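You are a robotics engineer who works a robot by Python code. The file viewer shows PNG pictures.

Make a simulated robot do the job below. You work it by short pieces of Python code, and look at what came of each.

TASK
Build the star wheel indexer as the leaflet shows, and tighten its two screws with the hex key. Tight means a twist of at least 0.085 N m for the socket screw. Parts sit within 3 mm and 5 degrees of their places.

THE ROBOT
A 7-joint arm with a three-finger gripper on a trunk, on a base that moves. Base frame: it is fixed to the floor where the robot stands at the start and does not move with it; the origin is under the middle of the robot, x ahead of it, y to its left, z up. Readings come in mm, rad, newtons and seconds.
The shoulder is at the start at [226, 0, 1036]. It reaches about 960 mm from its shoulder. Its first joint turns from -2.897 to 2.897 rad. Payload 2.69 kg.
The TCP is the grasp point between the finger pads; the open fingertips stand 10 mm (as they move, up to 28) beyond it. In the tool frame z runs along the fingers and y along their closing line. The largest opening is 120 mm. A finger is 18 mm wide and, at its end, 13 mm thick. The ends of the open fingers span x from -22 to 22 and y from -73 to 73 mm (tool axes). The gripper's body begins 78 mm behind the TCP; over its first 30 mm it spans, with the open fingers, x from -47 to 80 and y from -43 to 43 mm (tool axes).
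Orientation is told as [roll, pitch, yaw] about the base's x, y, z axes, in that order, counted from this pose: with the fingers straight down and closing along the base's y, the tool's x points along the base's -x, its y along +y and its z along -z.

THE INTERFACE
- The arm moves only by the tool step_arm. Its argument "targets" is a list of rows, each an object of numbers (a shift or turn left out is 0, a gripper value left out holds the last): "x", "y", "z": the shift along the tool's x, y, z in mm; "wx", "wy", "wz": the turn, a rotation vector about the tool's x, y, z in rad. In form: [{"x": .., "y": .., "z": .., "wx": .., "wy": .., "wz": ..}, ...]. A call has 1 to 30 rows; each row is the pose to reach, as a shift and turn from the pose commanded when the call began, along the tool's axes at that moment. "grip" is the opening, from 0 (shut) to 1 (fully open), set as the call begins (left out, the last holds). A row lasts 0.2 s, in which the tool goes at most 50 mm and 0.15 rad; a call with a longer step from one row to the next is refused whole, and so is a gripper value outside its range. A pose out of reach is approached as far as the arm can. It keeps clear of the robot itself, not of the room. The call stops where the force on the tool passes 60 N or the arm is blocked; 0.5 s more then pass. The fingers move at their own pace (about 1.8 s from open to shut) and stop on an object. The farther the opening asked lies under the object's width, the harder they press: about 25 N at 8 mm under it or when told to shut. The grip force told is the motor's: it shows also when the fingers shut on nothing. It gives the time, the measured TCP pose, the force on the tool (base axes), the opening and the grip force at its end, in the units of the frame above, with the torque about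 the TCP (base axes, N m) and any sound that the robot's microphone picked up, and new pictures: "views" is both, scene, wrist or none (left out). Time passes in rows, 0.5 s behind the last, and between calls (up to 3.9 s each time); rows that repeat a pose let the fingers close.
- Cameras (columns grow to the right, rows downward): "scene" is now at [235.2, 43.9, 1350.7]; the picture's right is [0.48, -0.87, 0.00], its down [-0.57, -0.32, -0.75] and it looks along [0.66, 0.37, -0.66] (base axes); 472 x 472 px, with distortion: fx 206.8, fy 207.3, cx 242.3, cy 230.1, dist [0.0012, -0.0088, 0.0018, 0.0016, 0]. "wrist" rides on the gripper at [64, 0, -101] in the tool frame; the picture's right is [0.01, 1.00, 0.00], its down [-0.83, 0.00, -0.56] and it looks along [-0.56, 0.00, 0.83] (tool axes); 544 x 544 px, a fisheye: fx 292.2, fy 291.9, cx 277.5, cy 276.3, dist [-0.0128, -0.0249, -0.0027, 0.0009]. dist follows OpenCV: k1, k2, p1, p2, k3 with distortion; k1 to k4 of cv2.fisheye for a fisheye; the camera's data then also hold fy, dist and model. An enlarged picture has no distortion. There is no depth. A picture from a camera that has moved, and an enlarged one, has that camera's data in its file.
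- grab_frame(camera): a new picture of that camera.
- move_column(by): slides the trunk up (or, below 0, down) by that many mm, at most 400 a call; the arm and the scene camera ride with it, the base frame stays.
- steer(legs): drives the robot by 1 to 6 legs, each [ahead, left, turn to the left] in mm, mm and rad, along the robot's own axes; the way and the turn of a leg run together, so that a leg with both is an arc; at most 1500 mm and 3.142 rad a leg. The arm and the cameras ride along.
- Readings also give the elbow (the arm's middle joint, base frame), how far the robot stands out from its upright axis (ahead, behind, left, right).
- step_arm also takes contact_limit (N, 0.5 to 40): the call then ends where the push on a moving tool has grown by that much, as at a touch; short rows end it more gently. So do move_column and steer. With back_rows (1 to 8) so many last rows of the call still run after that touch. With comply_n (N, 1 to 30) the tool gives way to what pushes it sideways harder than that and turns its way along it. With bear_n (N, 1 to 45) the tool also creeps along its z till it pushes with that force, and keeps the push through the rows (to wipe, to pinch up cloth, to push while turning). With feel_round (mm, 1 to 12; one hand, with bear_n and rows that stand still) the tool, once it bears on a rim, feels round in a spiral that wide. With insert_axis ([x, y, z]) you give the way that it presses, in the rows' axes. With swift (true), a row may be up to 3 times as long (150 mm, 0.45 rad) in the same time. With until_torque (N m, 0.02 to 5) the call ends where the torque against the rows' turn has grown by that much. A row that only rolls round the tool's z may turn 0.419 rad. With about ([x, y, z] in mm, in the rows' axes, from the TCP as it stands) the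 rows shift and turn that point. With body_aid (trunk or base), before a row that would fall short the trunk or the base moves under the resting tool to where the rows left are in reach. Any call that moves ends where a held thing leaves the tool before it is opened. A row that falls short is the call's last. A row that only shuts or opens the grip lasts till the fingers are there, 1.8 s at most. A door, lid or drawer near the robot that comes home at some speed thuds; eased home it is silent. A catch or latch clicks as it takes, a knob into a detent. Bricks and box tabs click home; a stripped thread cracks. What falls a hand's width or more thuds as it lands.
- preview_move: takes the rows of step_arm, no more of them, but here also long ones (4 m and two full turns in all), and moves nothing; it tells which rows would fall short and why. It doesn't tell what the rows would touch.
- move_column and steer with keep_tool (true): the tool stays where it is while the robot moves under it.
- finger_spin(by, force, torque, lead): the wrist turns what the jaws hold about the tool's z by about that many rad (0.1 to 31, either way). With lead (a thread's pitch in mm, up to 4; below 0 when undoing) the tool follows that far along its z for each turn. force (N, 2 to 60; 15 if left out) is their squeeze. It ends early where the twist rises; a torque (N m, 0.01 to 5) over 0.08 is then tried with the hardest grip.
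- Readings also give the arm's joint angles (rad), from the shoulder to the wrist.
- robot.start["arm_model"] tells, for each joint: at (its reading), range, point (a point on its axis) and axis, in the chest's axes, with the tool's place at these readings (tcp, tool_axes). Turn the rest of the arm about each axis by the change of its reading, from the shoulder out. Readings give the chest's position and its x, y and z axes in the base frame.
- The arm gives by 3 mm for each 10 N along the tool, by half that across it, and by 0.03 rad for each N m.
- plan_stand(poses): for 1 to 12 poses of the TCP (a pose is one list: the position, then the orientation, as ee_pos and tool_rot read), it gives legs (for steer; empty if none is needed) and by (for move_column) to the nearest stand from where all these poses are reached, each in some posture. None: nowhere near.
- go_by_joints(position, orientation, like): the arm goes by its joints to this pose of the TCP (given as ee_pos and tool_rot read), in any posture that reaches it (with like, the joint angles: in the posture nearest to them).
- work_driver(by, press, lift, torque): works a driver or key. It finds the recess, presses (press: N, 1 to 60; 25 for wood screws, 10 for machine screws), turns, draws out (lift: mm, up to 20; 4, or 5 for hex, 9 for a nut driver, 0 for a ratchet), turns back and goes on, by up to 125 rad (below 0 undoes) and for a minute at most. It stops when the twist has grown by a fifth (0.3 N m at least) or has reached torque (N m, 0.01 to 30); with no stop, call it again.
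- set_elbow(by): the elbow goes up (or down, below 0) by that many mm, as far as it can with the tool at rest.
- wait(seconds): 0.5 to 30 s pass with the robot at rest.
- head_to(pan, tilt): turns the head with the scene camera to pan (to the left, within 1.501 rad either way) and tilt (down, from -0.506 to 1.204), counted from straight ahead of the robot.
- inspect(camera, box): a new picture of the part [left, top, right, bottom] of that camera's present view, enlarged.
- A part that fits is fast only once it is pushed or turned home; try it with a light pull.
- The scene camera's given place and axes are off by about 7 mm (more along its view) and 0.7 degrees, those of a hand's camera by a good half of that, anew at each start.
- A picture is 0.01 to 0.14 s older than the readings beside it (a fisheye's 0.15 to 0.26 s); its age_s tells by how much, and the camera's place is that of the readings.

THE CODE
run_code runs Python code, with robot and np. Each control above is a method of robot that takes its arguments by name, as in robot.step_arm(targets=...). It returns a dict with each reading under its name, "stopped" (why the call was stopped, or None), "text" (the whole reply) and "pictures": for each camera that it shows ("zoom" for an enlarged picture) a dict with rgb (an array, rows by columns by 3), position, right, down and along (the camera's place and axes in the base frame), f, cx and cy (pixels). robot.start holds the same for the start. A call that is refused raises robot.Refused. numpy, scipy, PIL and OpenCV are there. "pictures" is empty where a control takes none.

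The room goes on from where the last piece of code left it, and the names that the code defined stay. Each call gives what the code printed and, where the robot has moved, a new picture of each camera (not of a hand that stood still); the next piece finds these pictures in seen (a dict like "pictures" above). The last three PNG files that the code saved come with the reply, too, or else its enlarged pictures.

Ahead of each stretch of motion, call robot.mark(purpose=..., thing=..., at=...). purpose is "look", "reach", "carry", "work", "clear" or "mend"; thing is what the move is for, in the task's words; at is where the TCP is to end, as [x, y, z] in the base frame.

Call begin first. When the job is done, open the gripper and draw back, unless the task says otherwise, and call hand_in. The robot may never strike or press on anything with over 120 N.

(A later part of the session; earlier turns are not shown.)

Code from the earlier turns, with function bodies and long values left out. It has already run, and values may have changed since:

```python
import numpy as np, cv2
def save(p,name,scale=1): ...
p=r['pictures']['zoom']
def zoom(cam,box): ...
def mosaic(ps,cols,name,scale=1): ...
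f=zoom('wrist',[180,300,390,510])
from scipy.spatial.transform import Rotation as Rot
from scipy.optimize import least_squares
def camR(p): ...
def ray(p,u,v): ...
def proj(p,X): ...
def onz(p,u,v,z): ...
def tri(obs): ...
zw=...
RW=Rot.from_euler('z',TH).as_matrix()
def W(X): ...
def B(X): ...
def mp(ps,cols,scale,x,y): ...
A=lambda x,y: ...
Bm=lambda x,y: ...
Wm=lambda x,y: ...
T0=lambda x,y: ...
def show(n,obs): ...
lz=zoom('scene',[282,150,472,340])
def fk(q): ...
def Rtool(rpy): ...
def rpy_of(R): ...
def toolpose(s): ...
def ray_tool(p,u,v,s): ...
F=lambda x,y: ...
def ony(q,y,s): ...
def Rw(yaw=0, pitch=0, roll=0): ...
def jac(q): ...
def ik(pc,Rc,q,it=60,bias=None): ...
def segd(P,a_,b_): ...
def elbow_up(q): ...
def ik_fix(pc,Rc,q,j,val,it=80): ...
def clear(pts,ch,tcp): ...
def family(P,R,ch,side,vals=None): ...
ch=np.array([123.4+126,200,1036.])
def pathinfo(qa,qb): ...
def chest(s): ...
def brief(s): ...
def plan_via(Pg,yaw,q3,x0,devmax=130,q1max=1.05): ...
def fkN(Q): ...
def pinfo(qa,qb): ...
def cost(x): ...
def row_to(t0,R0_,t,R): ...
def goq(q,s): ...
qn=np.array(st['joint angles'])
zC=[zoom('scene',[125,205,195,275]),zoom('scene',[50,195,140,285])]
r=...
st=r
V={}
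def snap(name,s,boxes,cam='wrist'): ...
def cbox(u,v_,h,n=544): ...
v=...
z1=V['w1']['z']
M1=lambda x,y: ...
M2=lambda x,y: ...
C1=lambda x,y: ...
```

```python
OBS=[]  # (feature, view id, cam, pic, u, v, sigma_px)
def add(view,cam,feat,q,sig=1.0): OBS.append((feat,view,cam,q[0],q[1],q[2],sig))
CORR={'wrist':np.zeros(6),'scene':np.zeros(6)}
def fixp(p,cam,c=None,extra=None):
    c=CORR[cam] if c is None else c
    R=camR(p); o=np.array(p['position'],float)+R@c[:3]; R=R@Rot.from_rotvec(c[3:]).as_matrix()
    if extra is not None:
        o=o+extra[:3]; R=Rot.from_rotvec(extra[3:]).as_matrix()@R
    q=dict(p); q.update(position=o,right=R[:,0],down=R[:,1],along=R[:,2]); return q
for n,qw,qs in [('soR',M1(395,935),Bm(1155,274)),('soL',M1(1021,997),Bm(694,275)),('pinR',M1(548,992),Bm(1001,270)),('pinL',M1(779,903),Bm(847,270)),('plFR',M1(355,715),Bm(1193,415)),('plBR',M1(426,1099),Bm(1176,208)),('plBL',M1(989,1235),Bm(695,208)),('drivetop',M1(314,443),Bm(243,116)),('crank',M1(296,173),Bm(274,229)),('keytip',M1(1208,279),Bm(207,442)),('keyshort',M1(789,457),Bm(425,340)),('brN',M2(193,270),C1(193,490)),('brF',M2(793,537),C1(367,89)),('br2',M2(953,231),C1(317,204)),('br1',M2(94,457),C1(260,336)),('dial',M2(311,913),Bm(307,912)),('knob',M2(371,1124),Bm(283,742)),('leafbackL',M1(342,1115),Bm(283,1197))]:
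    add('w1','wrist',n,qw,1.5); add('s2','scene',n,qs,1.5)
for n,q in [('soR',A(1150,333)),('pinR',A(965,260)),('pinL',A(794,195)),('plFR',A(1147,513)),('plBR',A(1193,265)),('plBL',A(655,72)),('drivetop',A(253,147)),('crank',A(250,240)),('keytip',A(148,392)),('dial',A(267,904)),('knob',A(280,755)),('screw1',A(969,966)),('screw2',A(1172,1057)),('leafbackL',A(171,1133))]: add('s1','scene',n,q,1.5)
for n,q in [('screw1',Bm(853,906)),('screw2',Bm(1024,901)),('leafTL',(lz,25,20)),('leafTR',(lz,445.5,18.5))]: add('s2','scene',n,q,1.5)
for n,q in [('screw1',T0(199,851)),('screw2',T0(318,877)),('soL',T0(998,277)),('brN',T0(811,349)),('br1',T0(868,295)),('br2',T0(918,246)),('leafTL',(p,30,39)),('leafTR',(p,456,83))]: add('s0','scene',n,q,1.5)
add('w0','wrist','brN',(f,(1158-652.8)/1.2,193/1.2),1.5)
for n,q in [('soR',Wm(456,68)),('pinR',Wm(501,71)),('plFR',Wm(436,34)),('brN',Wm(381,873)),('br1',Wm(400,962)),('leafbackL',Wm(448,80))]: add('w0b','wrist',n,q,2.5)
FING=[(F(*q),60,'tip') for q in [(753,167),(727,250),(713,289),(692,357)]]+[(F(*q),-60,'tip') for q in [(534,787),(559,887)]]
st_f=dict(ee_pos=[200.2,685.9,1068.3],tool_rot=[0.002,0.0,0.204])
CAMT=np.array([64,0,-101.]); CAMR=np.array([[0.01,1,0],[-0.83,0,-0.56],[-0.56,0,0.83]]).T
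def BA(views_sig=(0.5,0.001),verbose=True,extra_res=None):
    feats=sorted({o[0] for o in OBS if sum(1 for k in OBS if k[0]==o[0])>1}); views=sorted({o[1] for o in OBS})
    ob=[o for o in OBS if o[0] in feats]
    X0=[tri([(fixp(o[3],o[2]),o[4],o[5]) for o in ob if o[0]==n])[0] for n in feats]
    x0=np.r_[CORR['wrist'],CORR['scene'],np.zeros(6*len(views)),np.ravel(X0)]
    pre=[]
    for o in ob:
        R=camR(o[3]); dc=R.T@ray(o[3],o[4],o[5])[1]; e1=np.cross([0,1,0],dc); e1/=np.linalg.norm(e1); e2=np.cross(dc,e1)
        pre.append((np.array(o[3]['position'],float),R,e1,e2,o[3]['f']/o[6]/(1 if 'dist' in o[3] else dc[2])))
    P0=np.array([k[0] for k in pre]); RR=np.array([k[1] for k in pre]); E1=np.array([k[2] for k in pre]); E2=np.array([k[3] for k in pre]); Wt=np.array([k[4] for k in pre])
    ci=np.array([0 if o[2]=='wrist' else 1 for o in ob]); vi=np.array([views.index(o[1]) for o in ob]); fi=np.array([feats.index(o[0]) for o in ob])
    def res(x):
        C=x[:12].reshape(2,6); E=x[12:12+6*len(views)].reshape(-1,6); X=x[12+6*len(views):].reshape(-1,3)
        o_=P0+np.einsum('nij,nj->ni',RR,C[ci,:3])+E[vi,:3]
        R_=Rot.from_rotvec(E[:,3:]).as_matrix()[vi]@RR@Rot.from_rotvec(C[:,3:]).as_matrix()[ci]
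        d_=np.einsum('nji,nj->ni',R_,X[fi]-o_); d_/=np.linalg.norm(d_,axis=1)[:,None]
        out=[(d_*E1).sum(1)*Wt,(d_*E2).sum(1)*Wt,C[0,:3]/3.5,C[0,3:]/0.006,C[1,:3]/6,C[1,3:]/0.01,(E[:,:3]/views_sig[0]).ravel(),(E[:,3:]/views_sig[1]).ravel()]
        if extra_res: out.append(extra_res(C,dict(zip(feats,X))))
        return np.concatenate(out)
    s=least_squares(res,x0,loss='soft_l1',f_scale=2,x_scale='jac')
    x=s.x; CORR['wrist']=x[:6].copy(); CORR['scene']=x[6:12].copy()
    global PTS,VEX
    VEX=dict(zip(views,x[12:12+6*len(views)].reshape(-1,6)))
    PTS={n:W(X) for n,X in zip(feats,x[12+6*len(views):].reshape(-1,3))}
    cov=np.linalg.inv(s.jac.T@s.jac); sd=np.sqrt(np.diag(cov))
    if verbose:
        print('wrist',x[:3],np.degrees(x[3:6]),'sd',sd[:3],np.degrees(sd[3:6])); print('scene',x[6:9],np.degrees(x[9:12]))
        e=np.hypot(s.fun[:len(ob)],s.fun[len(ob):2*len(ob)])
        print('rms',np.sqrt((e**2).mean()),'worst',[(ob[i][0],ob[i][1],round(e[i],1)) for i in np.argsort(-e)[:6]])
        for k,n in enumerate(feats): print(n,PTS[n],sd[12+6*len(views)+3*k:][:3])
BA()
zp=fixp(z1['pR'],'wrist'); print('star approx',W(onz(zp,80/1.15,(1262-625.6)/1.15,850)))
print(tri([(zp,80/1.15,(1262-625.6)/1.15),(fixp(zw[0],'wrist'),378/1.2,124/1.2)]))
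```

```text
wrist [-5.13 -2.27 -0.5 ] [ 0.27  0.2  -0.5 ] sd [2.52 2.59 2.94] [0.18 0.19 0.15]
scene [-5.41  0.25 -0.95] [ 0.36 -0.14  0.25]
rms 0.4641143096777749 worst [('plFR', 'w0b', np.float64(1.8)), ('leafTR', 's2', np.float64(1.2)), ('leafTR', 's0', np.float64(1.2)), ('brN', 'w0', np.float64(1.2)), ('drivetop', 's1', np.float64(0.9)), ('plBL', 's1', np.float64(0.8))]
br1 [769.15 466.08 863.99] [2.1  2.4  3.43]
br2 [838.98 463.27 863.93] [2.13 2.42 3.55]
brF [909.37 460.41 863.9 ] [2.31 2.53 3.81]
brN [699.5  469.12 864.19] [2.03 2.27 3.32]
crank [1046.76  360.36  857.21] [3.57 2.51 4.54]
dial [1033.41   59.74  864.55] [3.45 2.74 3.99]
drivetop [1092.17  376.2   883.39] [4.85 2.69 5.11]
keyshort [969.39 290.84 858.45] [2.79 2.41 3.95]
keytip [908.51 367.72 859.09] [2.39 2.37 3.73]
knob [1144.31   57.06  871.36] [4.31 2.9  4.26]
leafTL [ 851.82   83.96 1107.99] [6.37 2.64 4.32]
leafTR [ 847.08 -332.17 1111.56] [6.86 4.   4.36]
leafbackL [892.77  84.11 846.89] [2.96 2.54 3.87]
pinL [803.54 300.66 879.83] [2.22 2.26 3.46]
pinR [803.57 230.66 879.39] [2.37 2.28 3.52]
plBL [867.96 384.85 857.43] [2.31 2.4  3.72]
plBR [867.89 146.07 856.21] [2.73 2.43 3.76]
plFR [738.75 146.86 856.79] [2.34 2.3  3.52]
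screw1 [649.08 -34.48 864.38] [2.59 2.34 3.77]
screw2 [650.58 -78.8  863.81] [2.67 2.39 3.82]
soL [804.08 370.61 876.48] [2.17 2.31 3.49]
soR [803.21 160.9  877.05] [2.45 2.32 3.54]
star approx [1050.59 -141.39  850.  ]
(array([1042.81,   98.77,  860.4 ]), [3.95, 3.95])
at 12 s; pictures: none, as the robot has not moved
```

```python
LEAF=np.array([[698+153*s,v_,846+263*s] for s in np.linspace(0,1,15) for v_ in np.linspace(-335,84,23)])
poses=dict(star=((1041,-115,880),0.3),star_up=((1041,-115,930),0.3),drive=((1092,376,885),0.26),pinR=((804,231,900),1.57),pinL=((804,301,900),0.3),bridge=((804,465,865),0),knob=((1144,57,870),0.3),dial=((1033,60,865),0.3))
for us,vs in ((282,200),(282,150),(282,100),(282,50)):
    chs=np.array([us+126,vs,1036.]); print('stand',us,vs)
    for n,(P,yaw) in poses.items():
        fam=family(np.array(P,float),Rw(yaw),chs,1)
        print('  ',n,' | '.join(f"q3 {t[0][2]:.2f} e{t[1][3].round()} {t[2][:2]}" for t in fam[::2]+fam[-1:]), fam[-1][0] if fam else None)
```

```text
stand 282 200
   star q3 1.20 e[ 869.  185. 1011.] [104, 107] | q3 1.50 e[ 867.  200. 1077.] [115, 90] | q3 1.80 e[ 854.  193. 1141.] [113, 82] | q3 2.10 e[ 833.  170. 1193.] [120, 90] | q3 2.25 e[ 821.  155. 1212.] [127, 98] [0.06 2.14 2.25 1.26 0.77 1.23 1.88]
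   star_up q3 1.20 e[ 869.  181. 1048.] [99, 88] | q3 1.50 e[ 862.  194. 1111.] [110, 82] | q3 1.80 e[ 844.  188. 1170.] [120, 94] | q3 2.10 e[ 820.  167. 1216.] [137, 113] | q3 2.10 e[ 820.  167. 1216.] [137, 113] [0.01 2.14 2.1  1.21 0.83 1.36 1.86]
   drive q3 1.20 e[ 758.  461. 1012.] [272, 358] | q3 1.50 e[ 745.  470. 1081.] [280, 358] | q3 1.80 e[ 740.  453. 1149.] [283, 352] | q3 2.10 e[ 742.  420. 1202.] [283, 340] | q3 2.10 e[ 742.  420. 1202.] [283, 340] [-0.85  2.1   2.1   1.3   0.89  1.28  2.68]
   pinR q3 1.20 e[ 643.  536. 1025.] [284, 156] | q3 1.35 e[ 594.  523. 1175.] [284, 156] [-1.41  1.95  1.35  2.44  1.16  1.42  0.53]
   pinL q3 1.20 e[ 575.  555. 1016.] [284, 223] | q3 1.35 e[ 535.  542. 1151.] [284, 223] [-1.59  1.87  1.35  2.4   1.21  1.49  2.02]
   bridge q3 1.35 e[ 464.  559. 1019.] [284, 382] | q3 1.65 e[ 461.  518. 1202.] [284, 382] | q3 1.65 e[ 461.  518. 1202.] [284, 382] [-1.83  2.06  1.65  2.16  1.19  1.25  2.89]
   knob q3 1.20 e[ 863.  266. 1016.] [167, 184] | q3 1.50 e[ 860.  278. 1068.] [179, 180] | q3 1.80 e[ 853.  271. 1119.] [181, 169] | q3 2.10 e[ 843.  249. 1163.] [170, 157] | q3 2.40 e[ 833.  219. 1194.] [157, 143] | q3 2.55 e[ 828.  202. 1205.] [151, 137] [-0.07  2.14  2.55  1.07  0.53  1.21  2.36]
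   dial q3 1.20 e[837. 337. 976.] [210, 154] | q3 1.50 e[ 831.  359. 1073.] [234, 149] | q3 1.80 e[ 814.  339. 1169.] [244, 141] | q3 1.95 e[ 804.  319. 1207.] [243, 136] [-0.48  2.1   1.95  1.62  1.02  1.22  1.91]
stand 282 150
   star q3 1.20 e[ 867.  182. 1004.] [91, 107] | q3 1.50 e[ 864.  198. 1079.] [108, 87] | q3 1.80 e[ 848.  188. 1153.] [111, 81] | q3 2.10 e[ 825.  159. 1210.] [125, 98] | q3 2.10 e[ 825.  159. 1210.] [125, 98] [-0.13  2.12  2.1   1.38  0.89  1.24  1.86]
   star_up q3 1.20 e[ 868.  179. 1043.] [89, 88] | q3 1.50 e[ 858.  193. 1116.] [107, 80] | q3 1.80 e[ 836.  183. 1184.] [122, 98] | q3 1.95 e[ 823.  170. 1212.] [133, 111] [-0.17  2.12  1.95  1.33  0.94  1.38  1.84]
   drive q3 1.20 e[ 748.  420. 1017.] [243, 338] | q3 1.50 e[ 736.  427. 1080.] [254, 341] | q3 1.80 e[ 733.  413. 1141.] [260, 334] | q3 2.10 e[ 737.  384. 1190.] [261, 321] | q3 2.25 e[ 741.  366. 1208.] [260, 310] [-0.83  2.13  2.25  1.21  0.77  1.25  2.84]
   pinR q3 1.20 e[ 593.  501. 1020.] [268, 156] | q3 1.35 e[ 550.  487. 1159.] [268, 156] [-1.55  1.9   1.35  2.41  1.19  1.47  0.69]
   pinL q3 1.20 e[ 537.  509. 1008.] [268, 223] | q3 1.35 e[ 502.  500. 1127.] [268, 223] [-1.69  1.81  1.35  2.34  1.25  1.56  2.17]
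   bridge q3 1.35 e[ 455.  507. 1017.] [268, 382] | q3 1.65 e[ 451.  478. 1177.] [268, 382] | q3 1.65 e[ 451.  478. 1177.] [268, 382] [-1.85  1.98  1.65  2.04  1.23  1.32  3.01]
   knob q3 1.20 e[ 854.  252. 1013.] [143, 172] | q3 1.50 e[ 850.  264. 1068.] [159, 167] | q3 1.80 e[ 843.  256. 1124.] [163, 156] | q3 2.10 e[ 834.  232. 1170.] [155, 144] | q3 2.40 e[ 826.  198. 1202.] [145, 133] | q3 2.40 e[ 826.  198. 1202.] [145, 133] [-0.23  2.12  2.4   1.13  0.66  1.22  2.36]
   dial q3 1.20 e[820. 323. 973.] [186, 148] | q3 1.50 e[ 811.  344. 1075.] [214, 141] | q3 1.80 e[ 795.  321. 1175.] [227, 132] | q3 1.95 e[ 786.  298. 1214.] [229, 128] [-0.59  2.12  1.95  1.67  1.01  1.2   1.99]
stand 282 100
   star q3 1.20 e[860. 175. 998.] [74, 102] | q3 1.50 e[ 854.  193. 1082.] [98, 78] | q3 1.80 e[ 837.  180. 1164.] [107, 77] | q3 1.95 e[ 825.  164. 1197.] [117, 89] [-0.3   2.07  1.95  1.48  1.01  1.29  1.84]
   star_up q3 1.20 e[ 862.  173. 1040.] [76, 84] | q3 1.50 e[ 848.  188. 1122.] [101, 74] | q3 1.80 e[ 824.  172. 1197.] [123, 100] | q3 1.95 e[ 810.  157. 1226.] [138, 117] [-0.29  2.16  1.95  1.43  0.91  1.34  1.9 ]
   drive q3 1.20 e[ 743.  374. 1024.] [216, 294] | q3 1.50 e[ 733.  380. 1078.] [229, 308] | q3 1.80 e[ 731.  369. 1131.] [236, 304] | q3 2.10 e[ 736.  344. 1175.] [237, 287] | q3 2.40 e[ 746.  313. 1206.] [233, 266] | q3 2.40 e[ 746.  313. 1206.] [233, 266] [-0.8   2.13  2.4   1.09  0.65  1.25  3.  ]
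   pinR q3 1.20 e[ 551.  458. 1011.] [259, 156] | q3 1.35 e[ 514.  447. 1137.] [260, 156] [-1.65  1.83  1.35  2.36  1.23  1.54  0.84]
   pinL q3 1.20 e[ 508.  460. 1001.] [260, 223] | q3 1.50 e[ 469.  411. 1217.] [260, 223] | q3 1.50 e[ 469.  411. 1217.] [260, 223] [-1.81  2.09  1.5   2.26  1.12  1.3   2.43]
   bridge q3 1.20 e[473. 451. 955.] [260, 382] | q3 1.50 e[ 443.  452. 1088.] [260, 382] | q3 1.80 e[ 464.  413. 1213.] [260, 382] | q3 1.80 e[ 464.  413. 1213.] [260, 382] [-1.82  2.11  1.8   1.91  1.11  1.21 -3.08]
   knob q3 1.20 e[ 843.  234. 1011.] [119, 153] | q3 1.50 e[ 838.  245. 1069.] [138, 150] | q3 1.80 e[ 831.  236. 1126.] [144, 138] | q3 2.10 e[ 824.  210. 1174.] [139, 128] | q3 2.40 e[ 818.  175. 1207.] [133, 121] | q3 2.40 e[ 818.  175. 1207.] [133, 121] [-0.31  2.14  2.4   1.16  0.66  1.21  2.43]
   dial q3 1.20 e[800. 304. 971.] [164, 141] | q3 1.50 e[ 788.  325. 1076.] [196, 131] | q3 1.80 e[ 774.  300. 1179.] [213, 122] | q3 1.95 e[ 767.  275. 1218.] [216, 118] [-0.7   2.14  1.95  1.69  1.01  1.19  2.07]
stand 282 50
   star q3 1.20 e[848. 166. 993.] [57, 92] | q3 1.50 e[ 840.  184. 1085.] [88, 65] | q3 1.80 e[ 822.  167. 1173.] [105, 72] | q3 1.95 e[ 811.  148. 1208.] [120, 91] [-0.42  2.11  1.95  1.55  1.    1.26  1.91]
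   star_up q3 1.20 e[ 851.  165. 1038.] [63, 74] | q3 1.50 e[ 834.  179. 1127.] [94, 63] | q3 1.80 e[ 808.  158. 1208.] [126, 101] | q3 1.80 e[ 808.  158. 1208.] [126, 101] [-0.45  2.09  1.8   1.51  1.03  1.4   1.89]
   drive q3 1.20 e[ 745.  323. 1033.] [186, 245] | q3 1.50 e[ 736.  328. 1076.] [200, 257] | q3 1.80 e[ 735.  319. 1119.] [208, 257] | q3 2.10 e[ 740.  301. 1155.] [209, 246] | q3 2.40 e[ 750.  275. 1182.] [204, 227] | q3 2.55 e[ 756.  262. 1192.] [199, 217] [-0.77  2.1   2.55  0.94  0.53  1.29 -3.12]
   pinR q3 1.20 e[ 519.  410. 1003.] [256, 156] | q3 1.50 e[ 477.  353. 1232.] [259, 156] | q3 1.50 e[ 477.  353. 1232.] [259, 156] [-1.79  2.14  1.5   2.29  1.09  1.26  1.13]
   pinL q3 1.20 e[488. 409. 997.] [259, 223] | q3 1.50 e[ 454.  375. 1185.] [259, 223] | q3 1.50 e[ 454.  375. 1185.] [259, 223] [-1.84  1.99  1.5   2.16  1.18  1.4   2.54]
   bridge q3 1.20 e[474. 403. 966.] [259, 382] | q3 1.50 e[ 448.  404. 1079.] [259, 382] | q3 1.80 e[ 465.  375. 1188.] [259, 381] | q3 1.80 e[ 465.  375. 1188.] [259, 381] [-1.81  2.03  1.8   1.76  1.14  1.28 -2.97]
   knob q3 1.20 e[ 831.  211. 1010.] [95, 130] | q3 1.50 e[ 824.  222. 1069.] [116, 129] | q3 1.80 e[ 818.  212. 1127.] [125, 117] | q3 2.10 e[ 813.  186. 1175.] [122, 110] | q3 2.40 e[ 810.  150. 1208.] [122, 109] | q3 2.40 e[ 810.  150. 1208.] [122, 109] [-0.39  2.14  2.4   1.17  0.65  1.2   2.51]
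   dial q3 1.20 e[778. 281. 970.] [144, 131] | q3 1.50 e[ 765.  301. 1076.] [181, 119] | q3 1.80 e[ 753.  275. 1179.] [202, 110] | q3 1.95 e[ 748.  249. 1219.] [207, 107] [-0.8   2.14  1.95  1.7   1.01  1.18  2.17]
at 12 s; pictures: none, as the robot has not moved
```

```python
robot.mark(purpose='reach',thing='drive wheel',at=[float(x) for x in B([1058,370,1030])])
r=robot.steer(legs=[[158,0,0]]); brief(r); print(r['robot x, y, heading'],W(r['robot x, y, heading'][:2]+[0]),r['stands out'])
r=robot.wait(seconds=0.5); brief(r); st=r
def bx(X,half,s=None,cam='wrist',full=None):
    pf=full if full is not None else robot.grab_frame(camera=cam)['pictures'][cam]
    u,v_=proj(fixp(pf,cam),B(X))[0]; n=pf['rgb'].shape[0]
    return cbox(u,v_,half,n)
def look(name,s,items,cam='wrist'):
    v=snap(name,s,{},cam)
    for k,(X,half) in items.items(): v['z'][k]=zoom(cam,bx(X,half,cam=cam,full=v['full']))
    return v
v=look('w2',st,dict(drive=((1090,376,865),80),key=((945,320,858),60),dial=((1033,60,860),45),knob=((1144,57,865),45)))
mosaic(list(v['z'].values()),2,'a.png',1.15)
```

```text
t 13.3 stop None | tcpW [1061.05  373.53 1028.4 ] rpyW(deg) [ 0.17 -0.17 15.01] | w 119.8 gf 0.0 | F_W [ 0.73  0.05 -0.3 ] T_W [ 0.04  0.   -0.05] | elbW [ 724.  463. 1170.] q [-0.99  1.94  1.42  1.28  1.25  1.8   2.52] chestz 1035.8
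[237.0, 253.3, 0.21] [283.6  199.75   0.  ] [826.0, 306.0, 331.0, 306.0]
t 13.8 stop None | tcpW [1061.37  373.56 1028.7 ] rpyW(deg) [ 0.17 -0.17 15.01] | w 119.8 gf 0.2 | F_W [ 0.64 -0.85  0.5 ] T_W [ 0.01 -0.    0.02] | elbW [ 723.  462. 1172.] q [-0.99  1.94  1.42  1.28  1.25  1.8   2.52] chestz 1035.9
at 14 s; pictures: scene, wrist, a.png
```

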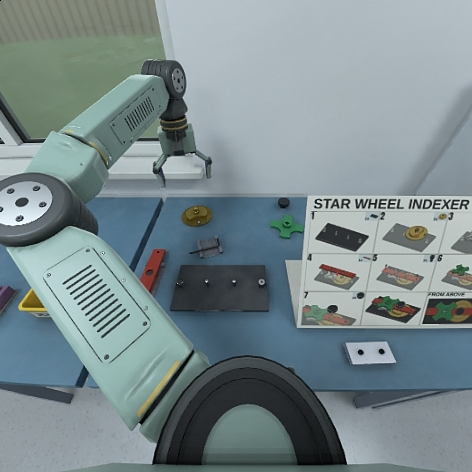

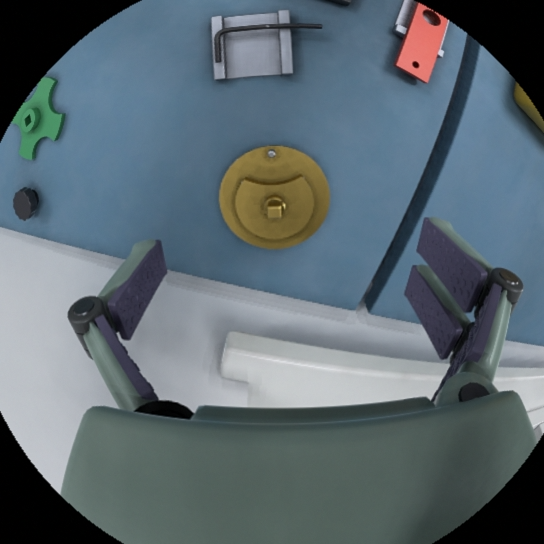

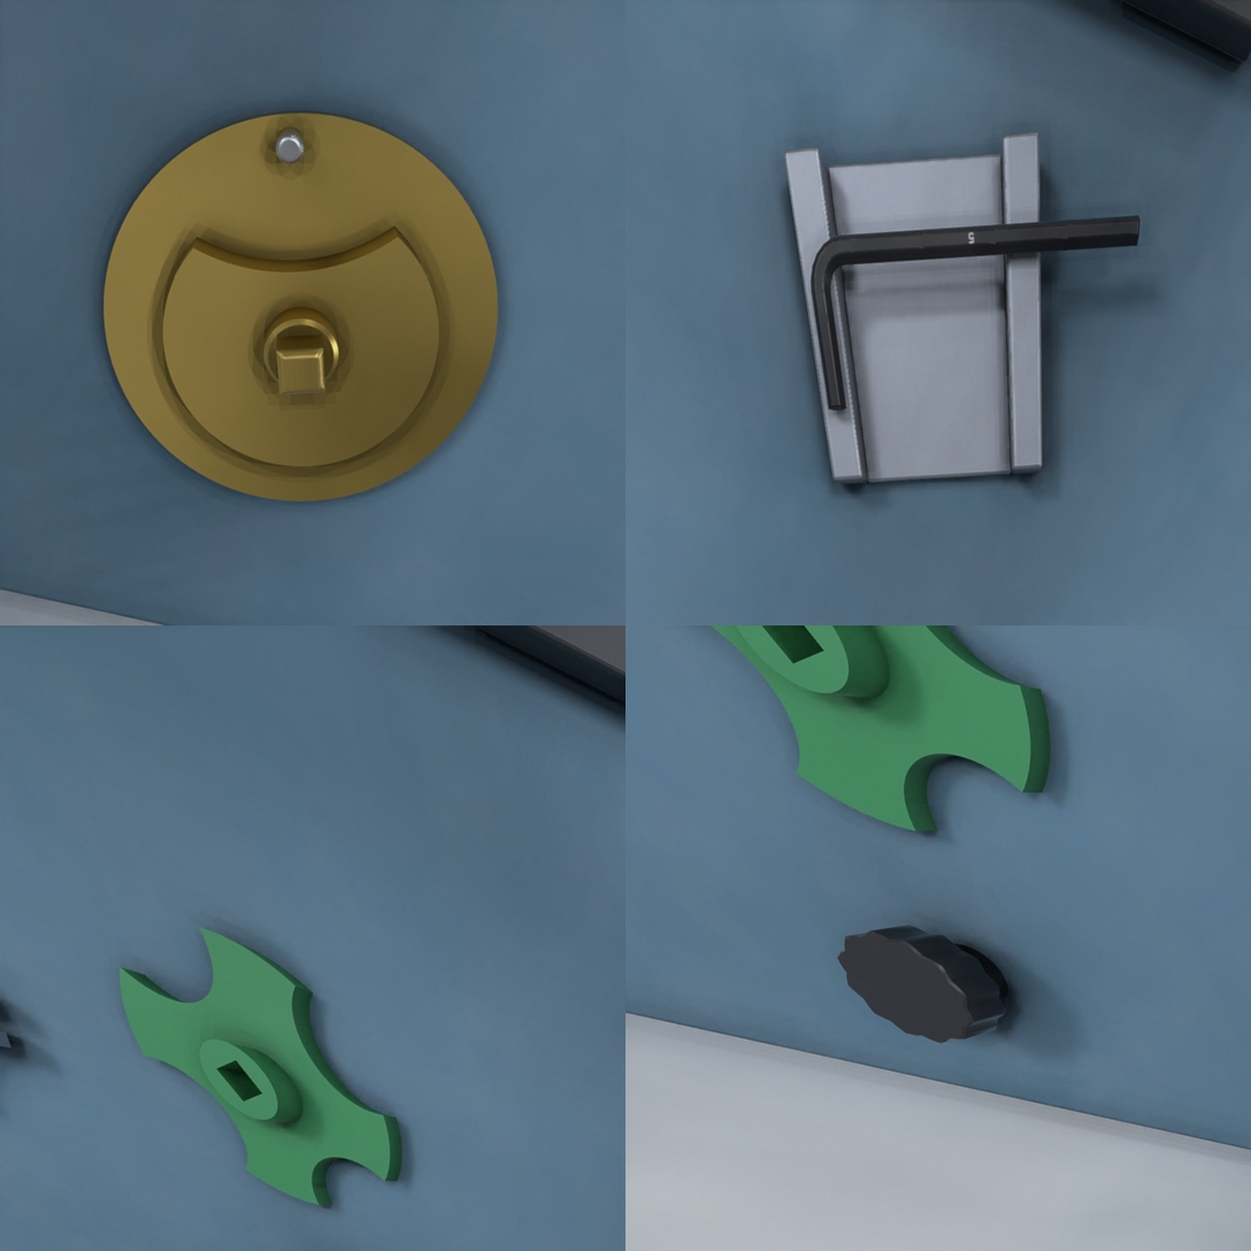

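```python
z2=V['w2']['z']; M3=lambda x,y: mp(list(z2.values()),2,1.15,x,y)
for n,q in [('drivetop',M3(301,373)),('crank',M3(289,148)),('keytip',M3(1138,231)),('keyshort',M3(837,408)),('dial',M3(239,1081)),('knob',M3(906,989)),('drvA',M3(194,248)),('drvB',M3(396,237)),('key5',M3(971,238)),('restFR',M3(786,153)),('restFL',M3(1037,135)),('restBR',M3(833,479)),('restBL',M3(1041,465))]: add('w2','wrist',n,q,1.5)
for n,q in [('drvA',M1(180,270)),('drvB',M1(442,260)),('key5',M1(971,295)),('restFR',M1(710,198)),('restFL',M1(1063,180)),('restBR',M1(785,520)),('restBL',M1(1094,508))]: add('w1','wrist',n,q,1.5)
v=look('s3',st,dict(plate=((804,265,865),55),drive=((1020,350,860),38),dial=((1080,60,860),30),sill=((1180,330,960),60)),cam='scene')
mosaic(list(v['z'].values()),2,'a.png',1.3)
```

```text
at 14 s; pictures: a.png
```

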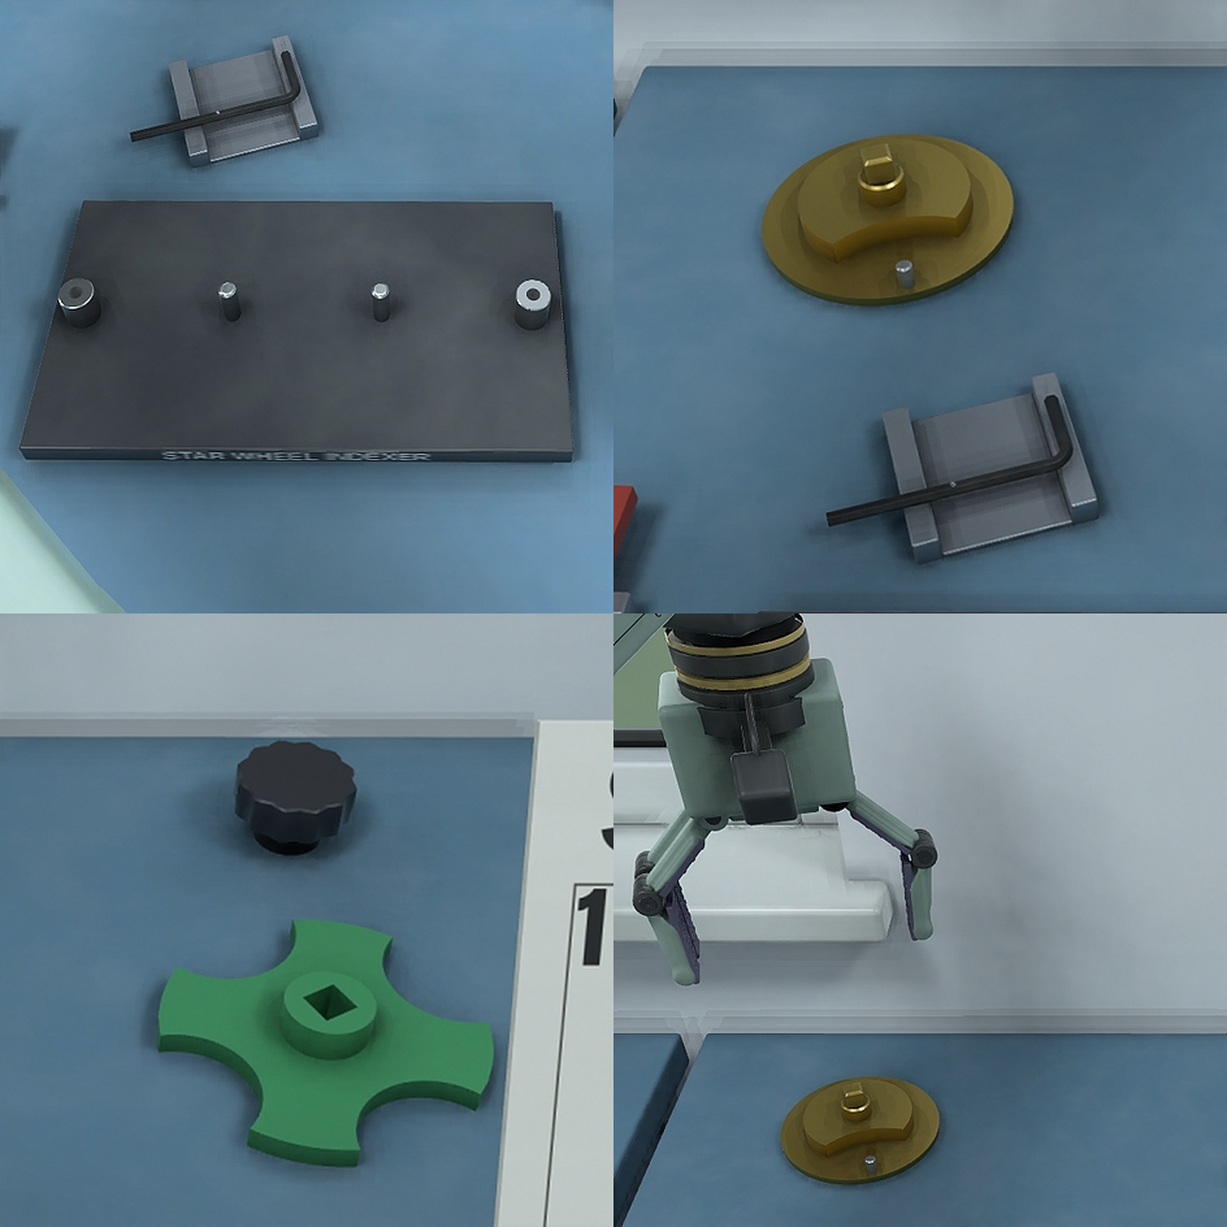

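```python
z3=V['s3']['z']; S3=lambda x,y: mp(list(z3.values()),2,1.3,x,y)
for n,q in [('soL',S3(76,292)),('pinL',S3(227,289)),('pinR',S3(380,290)),('soR',S3(533,293)),('plBL',S3(82,201)),('plBR',S3(552,203)),('plFR',S3(573,451)),('drivetop',S3(874,153)),('crank',S3(904,268)),('keytip',S3(828,519)),('keyshort',S3(1051,398)),('key5',S3(952,484)),('dial',S3(331,1001)),('knob',S3(295,777))]: add('s3','scene',n,q,1.5)
def finger_res(C,X):
    # open pads: tips at equal depth, pair centred on the single finger, centred on x=0
    t,R=toolpose(st_f); out=[]
    for q,y,_ in FING:
        o,d=ray(fixp(q[0],'wrist',C[0]),q[1],q[2]); o=(o-t)@R; d=d@R
        out.append(o+d*(y-o[1])/d[1])
    out=np.array(out)
    return np.array([(out[:4,2].mean()-out[4:,2].mean())/2.5,out[:4,0].mean()/1.5,out[4:,0].mean()/1.5,(out[:,2].mean()-10)/1.5])
BA(extra_res=finger_res)
def ortho(p,cam,cen,half,res=0.2,grid=10,pts=None,corr=True):
    q=fixp(p,cam) if corr else p; n=int(2*half/res)
    jj,ii=np.meshgrid(np.arange(n),np.arange(n))
    U=cen[0]+half-(ii+.5)*res; Vv=cen[1]+half-(jj+.5)*res
    uv=proj(q,B(np.stack([U.ravel(),Vv.ravel(),np.full(U.size,cen[2])],1))).reshape(n,n,2).astype(np.float32)
    im=cv2.remap(np.asarray(p['rgb']).astype(np.uint8),uv[...,0],uv[...,1],cv2.INTER_CUBIC)
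    if grid:
        ov=im.copy()
        for u in np.arange(np.ceil((cen[0]-half)/grid)*grid,cen[0]+half,grid):
            i=int(round((cen[0]+half-u)/res-.5)); cv2.line(ov,(0,i),(n,i),(255,255,0),1); cv2.putText(im,f'{u:.0f}',(2,i-2),0,0.4,(255,255,255),1); cv2.putText(ov,f'{u:.0f}',(2,i-2),0,0.4,(255,255,255),1)
        for v_ in np.arange(np.ceil((cen[1]-half)/grid)*grid,cen[1]+half,grid):
            j=int(round((cen[1]+half-v_)/res-.5)); cv2.line(ov,(j,0),(j,n),(255,255,0),1); cv2.putText(im,f'{v_:.0f}',(j+2,n-4),0,0.4,(255,255,255),1); cv2.putText(ov,f'{v_:.0f}',(j+2,n-4),0,0.4,(255,255,255),1)
        im=cv2.addWeighted(im,0.75,ov,0.25,0)
    return im
print('sill',W(tri([(fixp(S3(886,905)[0],'scene'),*S3(886,905)[1:]),(fixp(V['w2']['full'],'wrist'),224,352)])[0]))
print('table back',W(onz(fixp(z3['dial'],'scene'),100,(737-613.6)/1.3,846)))
```

```text
wrist [-5.86 -0.42 -2.97] [ 0.2   0.13 -0.36] sd [0.71 1.16 1.3 ] [0.13 0.16 0.13]
scene [-4.65 -0.39 -4.14] [ 0.54 -0.02  0.31]
rms 0.5089174667196097 worst [('plFR', 'w0b', np.float64(1.7)), ('knob', 'w1', np.float64(1.4)), ('knob', 'w2', np.float64(1.2)), ('leafTR', 's2', np.float64(1.1)), ('brN', 'w0', np.float64(1.1)), ('leafTR', 's0', np.float64(1.1))]
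br1 [770.14 464.23 867.43] [1.22 1.12 1.83]
br2 [839.96 461.08 867.64] [1.04 1.11 1.92]
brF [910.14 457.94 868.01] [1.14 1.29 2.26]
brN [700.46 467.43 867.41] [1.2  1.   1.71]
crank [1044.71  357.55  864.09] [1.23 1.01 2.01]
dial [1034.15   56.71  868.63] [1.58 1.21 2.1 ]
drivetop [1090.73  373.35  889.24] [1.41 1.06 2.1 ]
drvA [1074.22  339.82  865.69] [1.39 1.02 2.25]
drvB [1057.48  390.03  865.67] [1.29 1.1  2.21]
key5 [924.   320.78 865.54] [1.06 0.91 1.87]
keyshort [969.32 288.58 863.3 ] [1.14 0.94 1.87]
keytip [909.22 365.5  863.06] [1.04 0.93 1.76]
knob [1145.95   53.6   875.53] [1.92 1.27 2.22]
leafTL [ 852.17   81.59 1111.72] [6.23 1.72 3.38]
leafTR [ 845.61 -334.87 1115.73] [6.39 3.54 3.44]
leafbackL [892.98  81.78 850.92] [1.76 1.2  2.25]
pinL [804.22 298.74 883.68] [1.07 0.92 1.78]
pinR [804.1  228.72 883.15] [1.24 1.01 1.89]
plBL [868.64 382.75 861.76] [1.18 1.06 2.05]
plBR [868.24 143.87 860.16] [1.52 1.12 2.14]
plFR [739.08 144.87 860.33] [1.23 1.11 1.89]
restBL [964.67 354.7  860.73] [1.12 0.97 2.13]
restBR [986.63 288.62 859.43] [1.22 0.98 2.2 ]
restFL [899.39 333.3  859.32] [1.05 0.93 2.04]
restFR [920.96 267.65 859.67] [1.09 0.97 2.06]
screw1 [649.02 -36.55 867.39] [1.96 1.36 2.79]
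screw2 [650.44 -80.93 866.8 ] [2.02 1.46 2.85]
soL [804.92 368.62 880.32] [1.07 0.95 1.85]
soR [803.63 158.88 880.8 ] [1.28 1.08 1.91]
sill [1194.    354.32  968.18]
table back [1210.32  105.84  846.  ]
at 14 s; pictures: none, as the robot has not moved
```

```python
from scipy.ndimage import map_coordinates, gaussian_filter, gaussian_filter1d
def vfix(p,cam,view=None):
    return fixp(p,cam,extra=VEX.get(view) if view else None)
def edge_meas(q,Pw,Tw,search,sign=0,minstr=2.0):
    # Pw: model points (work axes), Tw: tangents. returns found pixel points, normals, strength
    uv=proj(q,B(Pw)); uv2=proj(q,B(Pw+0.2*Tw)); t=uv2-uv; t/=np.linalg.norm(t,axis=1)[:,None]; nrm=np.stack([t[:,1],-t[:,0]],1)
    s=np.arange(-search,search+0.01,0.25); img=np.asarray(q['rgb']).astype(float); H,Wd=img.shape[:2]
    prof=0
    for a_ in (-1.5,-0.75,0,0.75,1.5):
        xy=uv[:,None,:]+s[None,:,None]*nrm[:,None,:]+a_*t[:,None,:]
        prof=prof+np.stack([map_coordinates(img[...,c_],[xy[...,1],xy[...,0]],order=1,mode='nearest') for c_ in range(3)],-1)/5
    g=gaussian_filter1d(prof,3.2,axis=1,order=1,mode='nearest')*4
    m=np.linalg.norm(g,axis=2)
    if sign: m=m*(np.sign(g.sum(2))==sign)
    k=m.argmax(1); stg=m.max(1)
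    ok=(k>1)&(k<len(s)-2)&(stg>minstr)&(uv[:,0]>3)&(uv[:,1]>3)&(uv[:,0]<Wd-4)&(uv[:,1]<H-4)
    return uv+s[k][:,None]*nrm,nrm,ok,stg
def fit_model(model,x0,views,searches=(8,4,2.5),prior=None,name=None,scale=1.15,minstr=2.0,fs=0.7):
    # model(x,i)-> (P,T) for view i
    x=np.array(x0,float)
    for srch in searches:
        Ms=[edge_meas(q,*model(x,i),srch,minstr=minstr) for i,q in enumerate(views)]
        def res(xx):
            out=[((proj(q,B(model(xx,i)[0]))-m[0])*m[1]).sum(1)[m[2]] for i,(q,m) in enumerate(zip(views,Ms))]
            if prior: out.append(prior(xx))
            return np.concatenate(out)
        s=least_squares(res,x,loss='cauchy',f_scale=max(fs,srch/5)); x=s.x
    print('fit',x,'median err px',np.median(np.abs(s.fun)).round(2),'n',len(s.fun))
    if name:
        ims=[]
        for i,q in enumerate(views):
            im=cv2.resize(np.asarray(q['rgb']).astype(np.uint8),None,fx=2,fy=2,interpolation=cv2.INTER_CUBIC)
            for u,v_ in proj(q,B(model(x,i)[0])): cv2.circle(im,(int(round((2*u+.5)*4)),int(round((2*v_+.5)*4))),5,(255,0,255),-1,cv2.LINE_AA,2)
            ims.append(im)
        mosaic(ims,min(2,len(ims)),name,scale/2 if len(ims)>1 else scale*0.8)
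    return x
def circ(cx,cy,z,R,a0=0,a1=360,n=60):
    a_=np.radians(np.linspace(a0,a1,n,endpoint=False))
    return np.stack([cx+R*np.cos(a_),cy+R*np.sin(a_),np.full(n,z)],1),np.stack([-np.sin(a_),np.cos(a_),0*a_],1)
def line(P,Q,n=10,m=0.12):
    P=np.array(P,float);Q=np.array(Q,float); s=np.linspace(m,1-m,n)[:,None]; d_=(Q-P)/np.linalg.norm(Q-P)
    return P+s*(Q-P),np.tile(d_,(n,1))
def cat(*cs): return np.vstack([c_[0] for c_ in cs]),np.vstack([c_[1] for c_ in cs])
def drive_model(x,i):
    cx,cy,ang,zd,Rd,zl,Rl,dc,Rc=x
    ca=np.radians(ang)
    return cat(circ(cx,cy,zd,Rd,-90,90,50) if i==0 else circ(cx,cy,zd,Rd,0,360,90),circ(cx,cy,zl,Rl,ang+55,ang+305,70),circ(cx+dc*np.cos(ca),cy+dc*np.sin(ca),zl,Rc,ang+180-33,ang+180+33,25))
vs=[vfix(z1['drive'],'wrist','w1'),vfix(z2['drive'],'wrist','w2')]
mosaic([ortho(vs[0],'wrist',(1090,373,865.6),62,0.2,corr=False),ortho(vs[1],'wrist',(1090,373,865.6),62,0.2,corr=False),ortho(vs[0],'wrist',(1090,373,854),62,0.2,corr=False),ortho(vs[1],'wrist',(1090,373,854),62,0.2,corr=False)],2,'o.png')
```

```text
at 14 s; pictures: o.png
```

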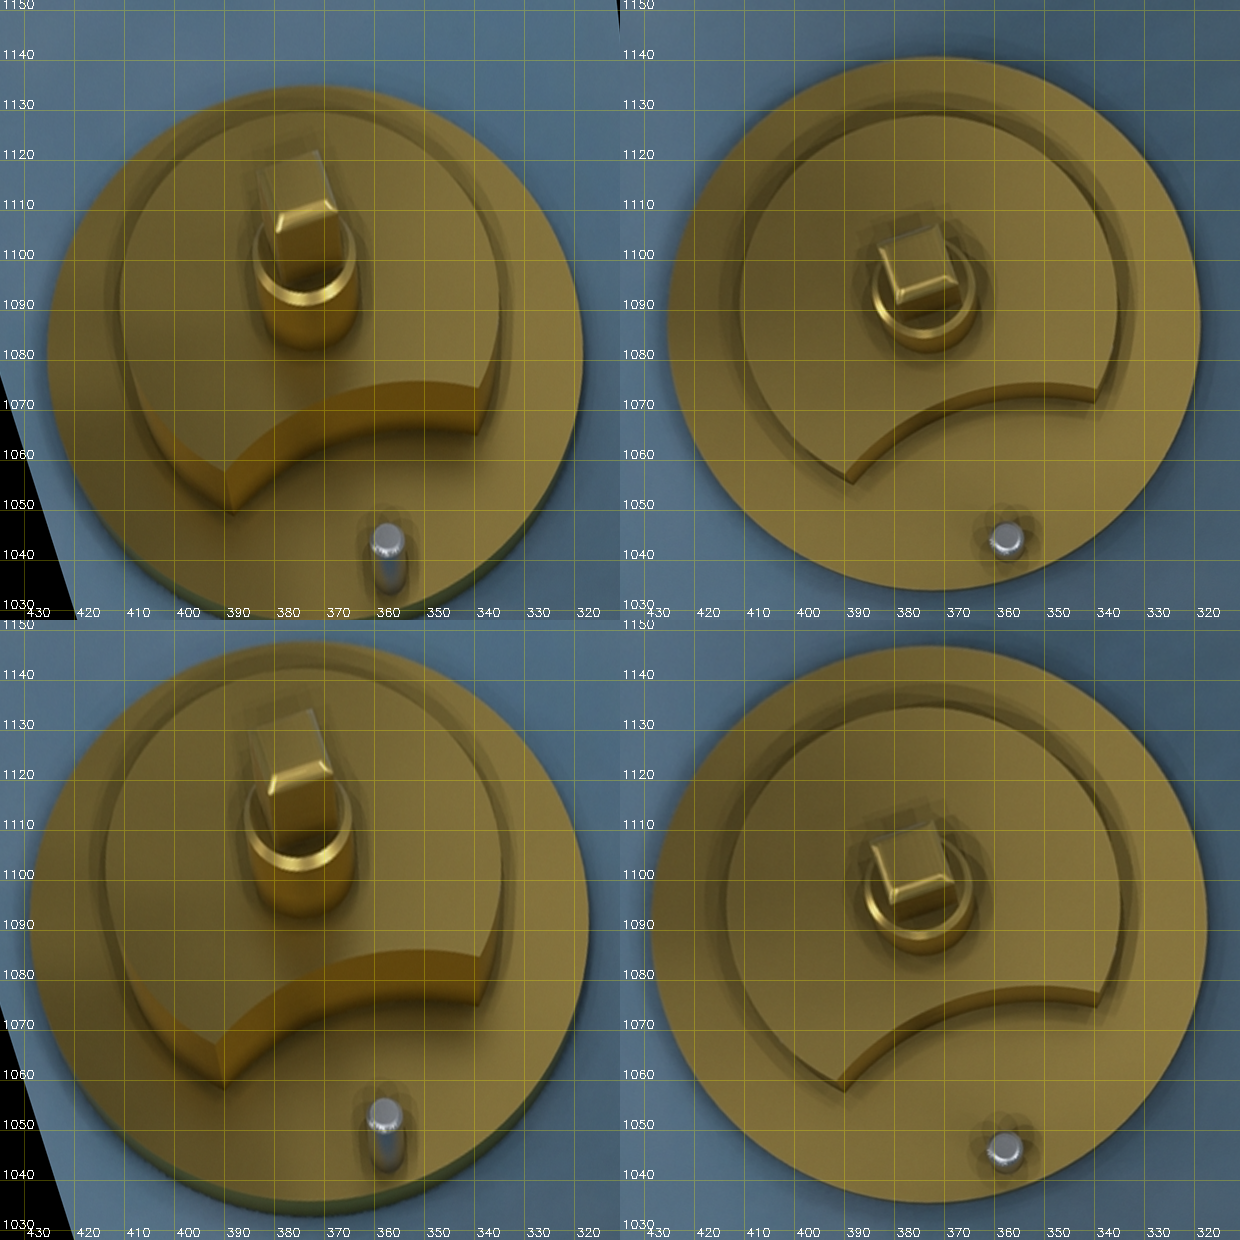

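```python
from scipy.spatial.transform import Slerp
from scipy.interpolate import CubicSpline
def poseW(s):
    t,R=toolpose(s); return W(t),RW.T@R
def path_rows(s,wps,vmax=40,wmax=0.12,acc=14,blend=25,hold=0,minrows=2):
    # wps: list of (pos_W, R_W or None); corners are rounded; gives rows from the measured pose
    t0,R0_=poseW(s); P=[t0]; Rs=[R0_]
    for p_,R_ in wps: P.append(np.array(p_,float)); Rs.append(Rs[-1] if R_ is None else R_)
    P=np.array(P); Ls=[max(np.linalg.norm(P[i+1]-P[i]),np.linalg.norm(Rot.from_matrix(Rs[i].T@Rs[i+1]).as_rotvec())*vmax/wmax,1e-3) for i in range(len(P)-1)]
    S=np.r_[0,np.cumsum(Ls)]; L=S[-1]; sl=Slerp(S,Rot.from_matrix(Rs))
    def at(s_):
        h=min(blend,s_,L-s_); ss=np.clip(s_+np.linspace(-h,h,11),0,L)
        return np.array([np.interp(ss,S,P[:,k]).mean() for k in range(3)]),sl(ss).mean().as_matrix()
    vp=min(vmax,np.sqrt(L*acc)); T=L/vp+vp/acc; n=max(minrows,int(np.ceil(T))); ta=vp/acc
    rows=[]; poses_=[]
    for k in range(1,n+1):
        t=T*k/n; s_=0.5*acc*t*t if t<ta else (L-0.5*acc*(T-t)**2 if t>T-ta else 0.5*acc*ta*ta+vp*(t-ta))
        p_,R_=at(min(max(s_,0),L)); rows.append(row_to(t0,R0_,p_,R_)); poses_.append((p_,R_))
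    return rows+[rows[-1]]*hold,poses_
def mv(wps,grip=None,views='none',check=True,**kw):
    global st,r
    pk={k:kw.pop(k) for k in ('vmax','wmax','acc','blend','hold','minrows') if k in kw}
    rows,_=path_rows(st,wps,**pk)
    if check:
        pv_=robot.preview_move(targets=rows)['text']
        if 'every row is in reach' not in pv_: print('PREVIEW:',pv_); raise RuntimeError('not in reach')
    if grip is not None: kw['grip']=grip
    r=robot.step_arm(targets=rows,views=views,**kw); st=r; brief(r)
    ex=[l for l in r['text'].split('\n') if l.split(':')[0] not in KNOWN]
    if ex: print('  >>',ex)
    return r
KNOWN={l.split(':')[0] for l in robot.start['text'].split('\n')}
def mark(purpose,thing,P): robot.mark(purpose=purpose,thing=thing,at=[float(x) for x in B(P)])
D=np.radians
mark('reach','drive wheel',(1091.3,373.2,895))
mv([((1091.3,373.2,935),Rw(D(18.5)))],grip=0.36,vmax=25,acc=8,hold=1)
v=look('w3',st,dict(drive=((1091,373,865),120),fing=((1091,373,915),95)))
mosaic(list(v['z'].values()),2,'a.png',1.15)
```

```text
t 15.7 stop None | tcpW [1091.48  372.    936.6 ] rpyW(deg) [ 0.06 -0.11 18.45] | w 42.6 gf 0.1 | F_W [0.32 0.55 0.3 ] T_W [ 0.02 -0.02 -0.01] | elbW [ 745.  465. 1126.] q [-0.94  1.81  1.52  1.29  1.35  1.68  2.46] chestz 1035.9
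  >> ["joints allow a turn about the tool's z of: [0.524, -5.585]"]
at 16 s; pictures: scene, wrist, a.png
```

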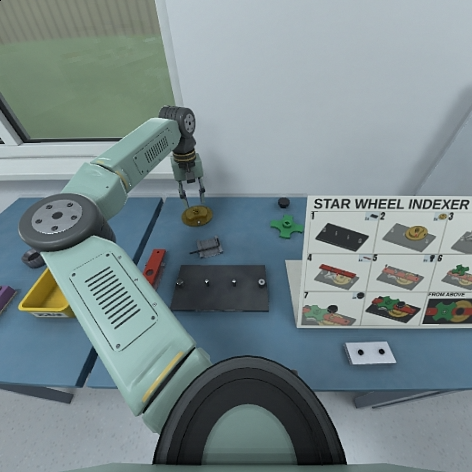

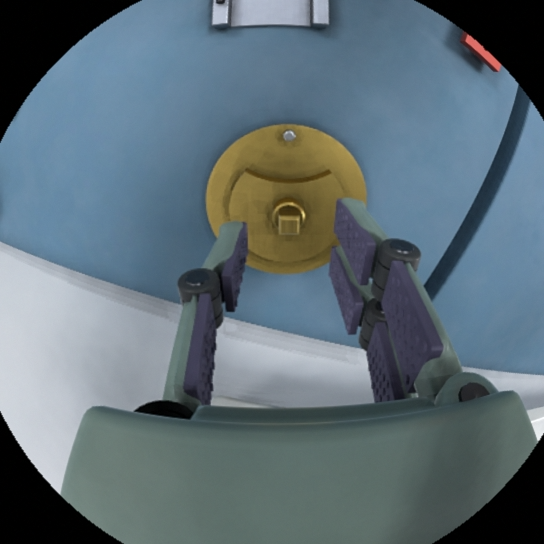

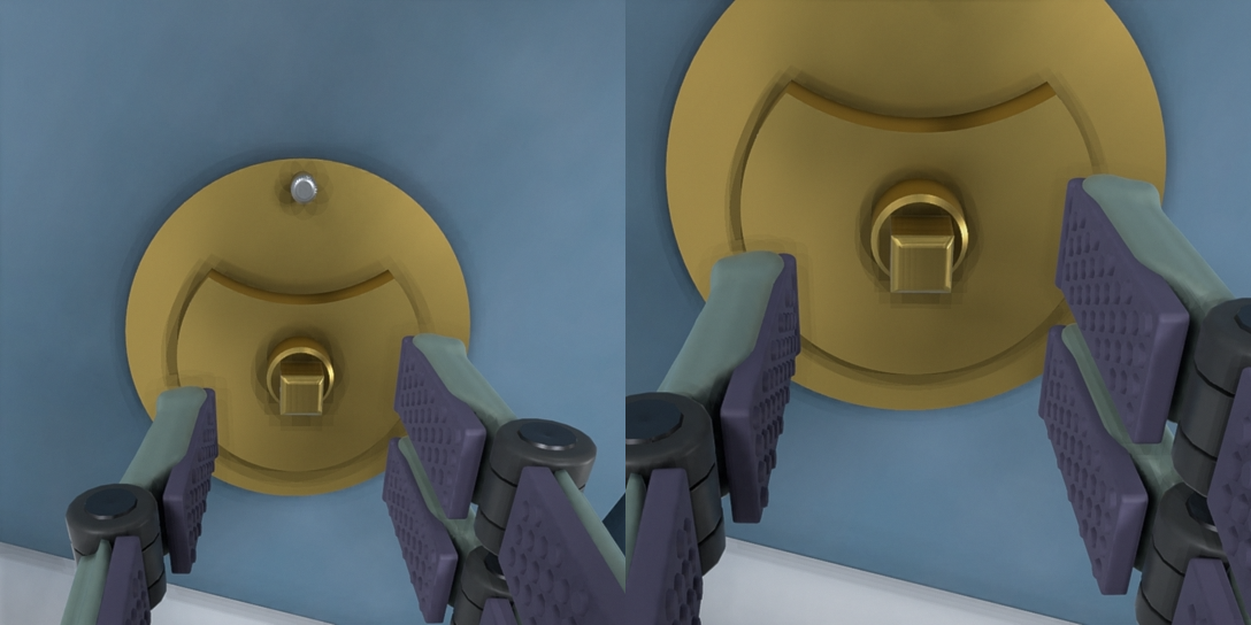

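```python
KNOWN.add("joints allow a turn about the tool's z of")
z4=V['w3']['z']; M4=lambda x,y: mp(list(z4.values()),2,1.15,x,y)
for n,q in [('drivetop',M4(921,267)),('crank',M4(303,188)),('drvA',M4(787,94)),('drvB',M4(1056,95))]: add('w3','wrist',n,q,1.5)
BA(extra_res=finger_res,verbose=False); print(CORR['wrist'][:3],np.degrees(CORR['wrist'][3:]),{k:PTS[k] for k in('drivetop','crank','drvA','drvB')},VEX['w3'],VEX['w2'])
def onplane_tool(q,axis,val,s):
    o,d=ray(fixp(q[0],'wrist'),q[1],q[2]); t,R=toolpose(s); o=(o-t)@R; d=d@R
    return o+d*(val-o[axis])/d[axis]
for q,x in [((795,256),9),((801,345),-9),((1068,180),22),((1057,284),4),((1050,329),-4),((1039,411),-22)]:
    print(x,onplane_tool(M4(*q),0,x,st),onplane_tool(M4(*q),1,21.3*np.sign(q[0]-900),st))
def drive_model(x,i):
    cx,cy,ang,zd,Rd,zl,Rl,dc,Rc=x
    ca=np.radians(ang)
    return cat(circ(cx,cy,zd,Rd,-90,90,50) if i==0 else circ(cx,cy,zd,Rd,0,360,90),circ(cx,cy,zl,Rl,ang+55,ang+305,70),circ(cx+dc*np.cos(ca),cy+dc*np.sin(ca),zl,Rc,ang+180-30,ang+180+30,25))
vs=[vfix(z1['drive'],'wrist','w1'),vfix(z2['drive'],'wrist','w2'),vfix(z4['drive'],'wrist','w3'),vfix(z4['fing'],'wrist','w3')]
xd=fit_model(drive_model,[1091.3,373.2,198.5,855,55.5,865.6,37.7,70,50.5],vs,searches=(4,3,2),name='o.png')
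```

```text
[-5.8  -0.36 -2.9 ] [ 0.18  0.11 -0.35] {'drivetop': array([1091.56,  373.13,  888.72]), 'crank': array([1045.34,  357.32,  863.66]), 'drvA': array([1075.38,  339.64,  864.69]), 'drvB': array([1058.29,  389.87,  865.  ])} [-0.46  0.12 -0.01  0.    0.    0.  ] [ 0.11  0.52 -0.29  0.    0.   -0.  ]
9 [  9.   -21.33  29.75] [  9.11 -21.3   29.48]
-9 [ -9.   -21.29  31.77] [ -9.05 -21.3   31.86]
22 [22.   22.72 30.95] [24.16 21.3  24.37]
4 [ 4.   23.13 30.78] [ 7.85 21.3  22.44]
-4 [-4.   22.67 29.51] [-0.69 21.3  23.23]
-22 [-22.    22.91  30.78] [-17.16  21.3   23.39]
fit [1091.71  372.96  198.55  854.86   55.33  865.58   37.7    69.39   50.34] median err px 0.5 n 634
at 16 s; pictures: o.png
```

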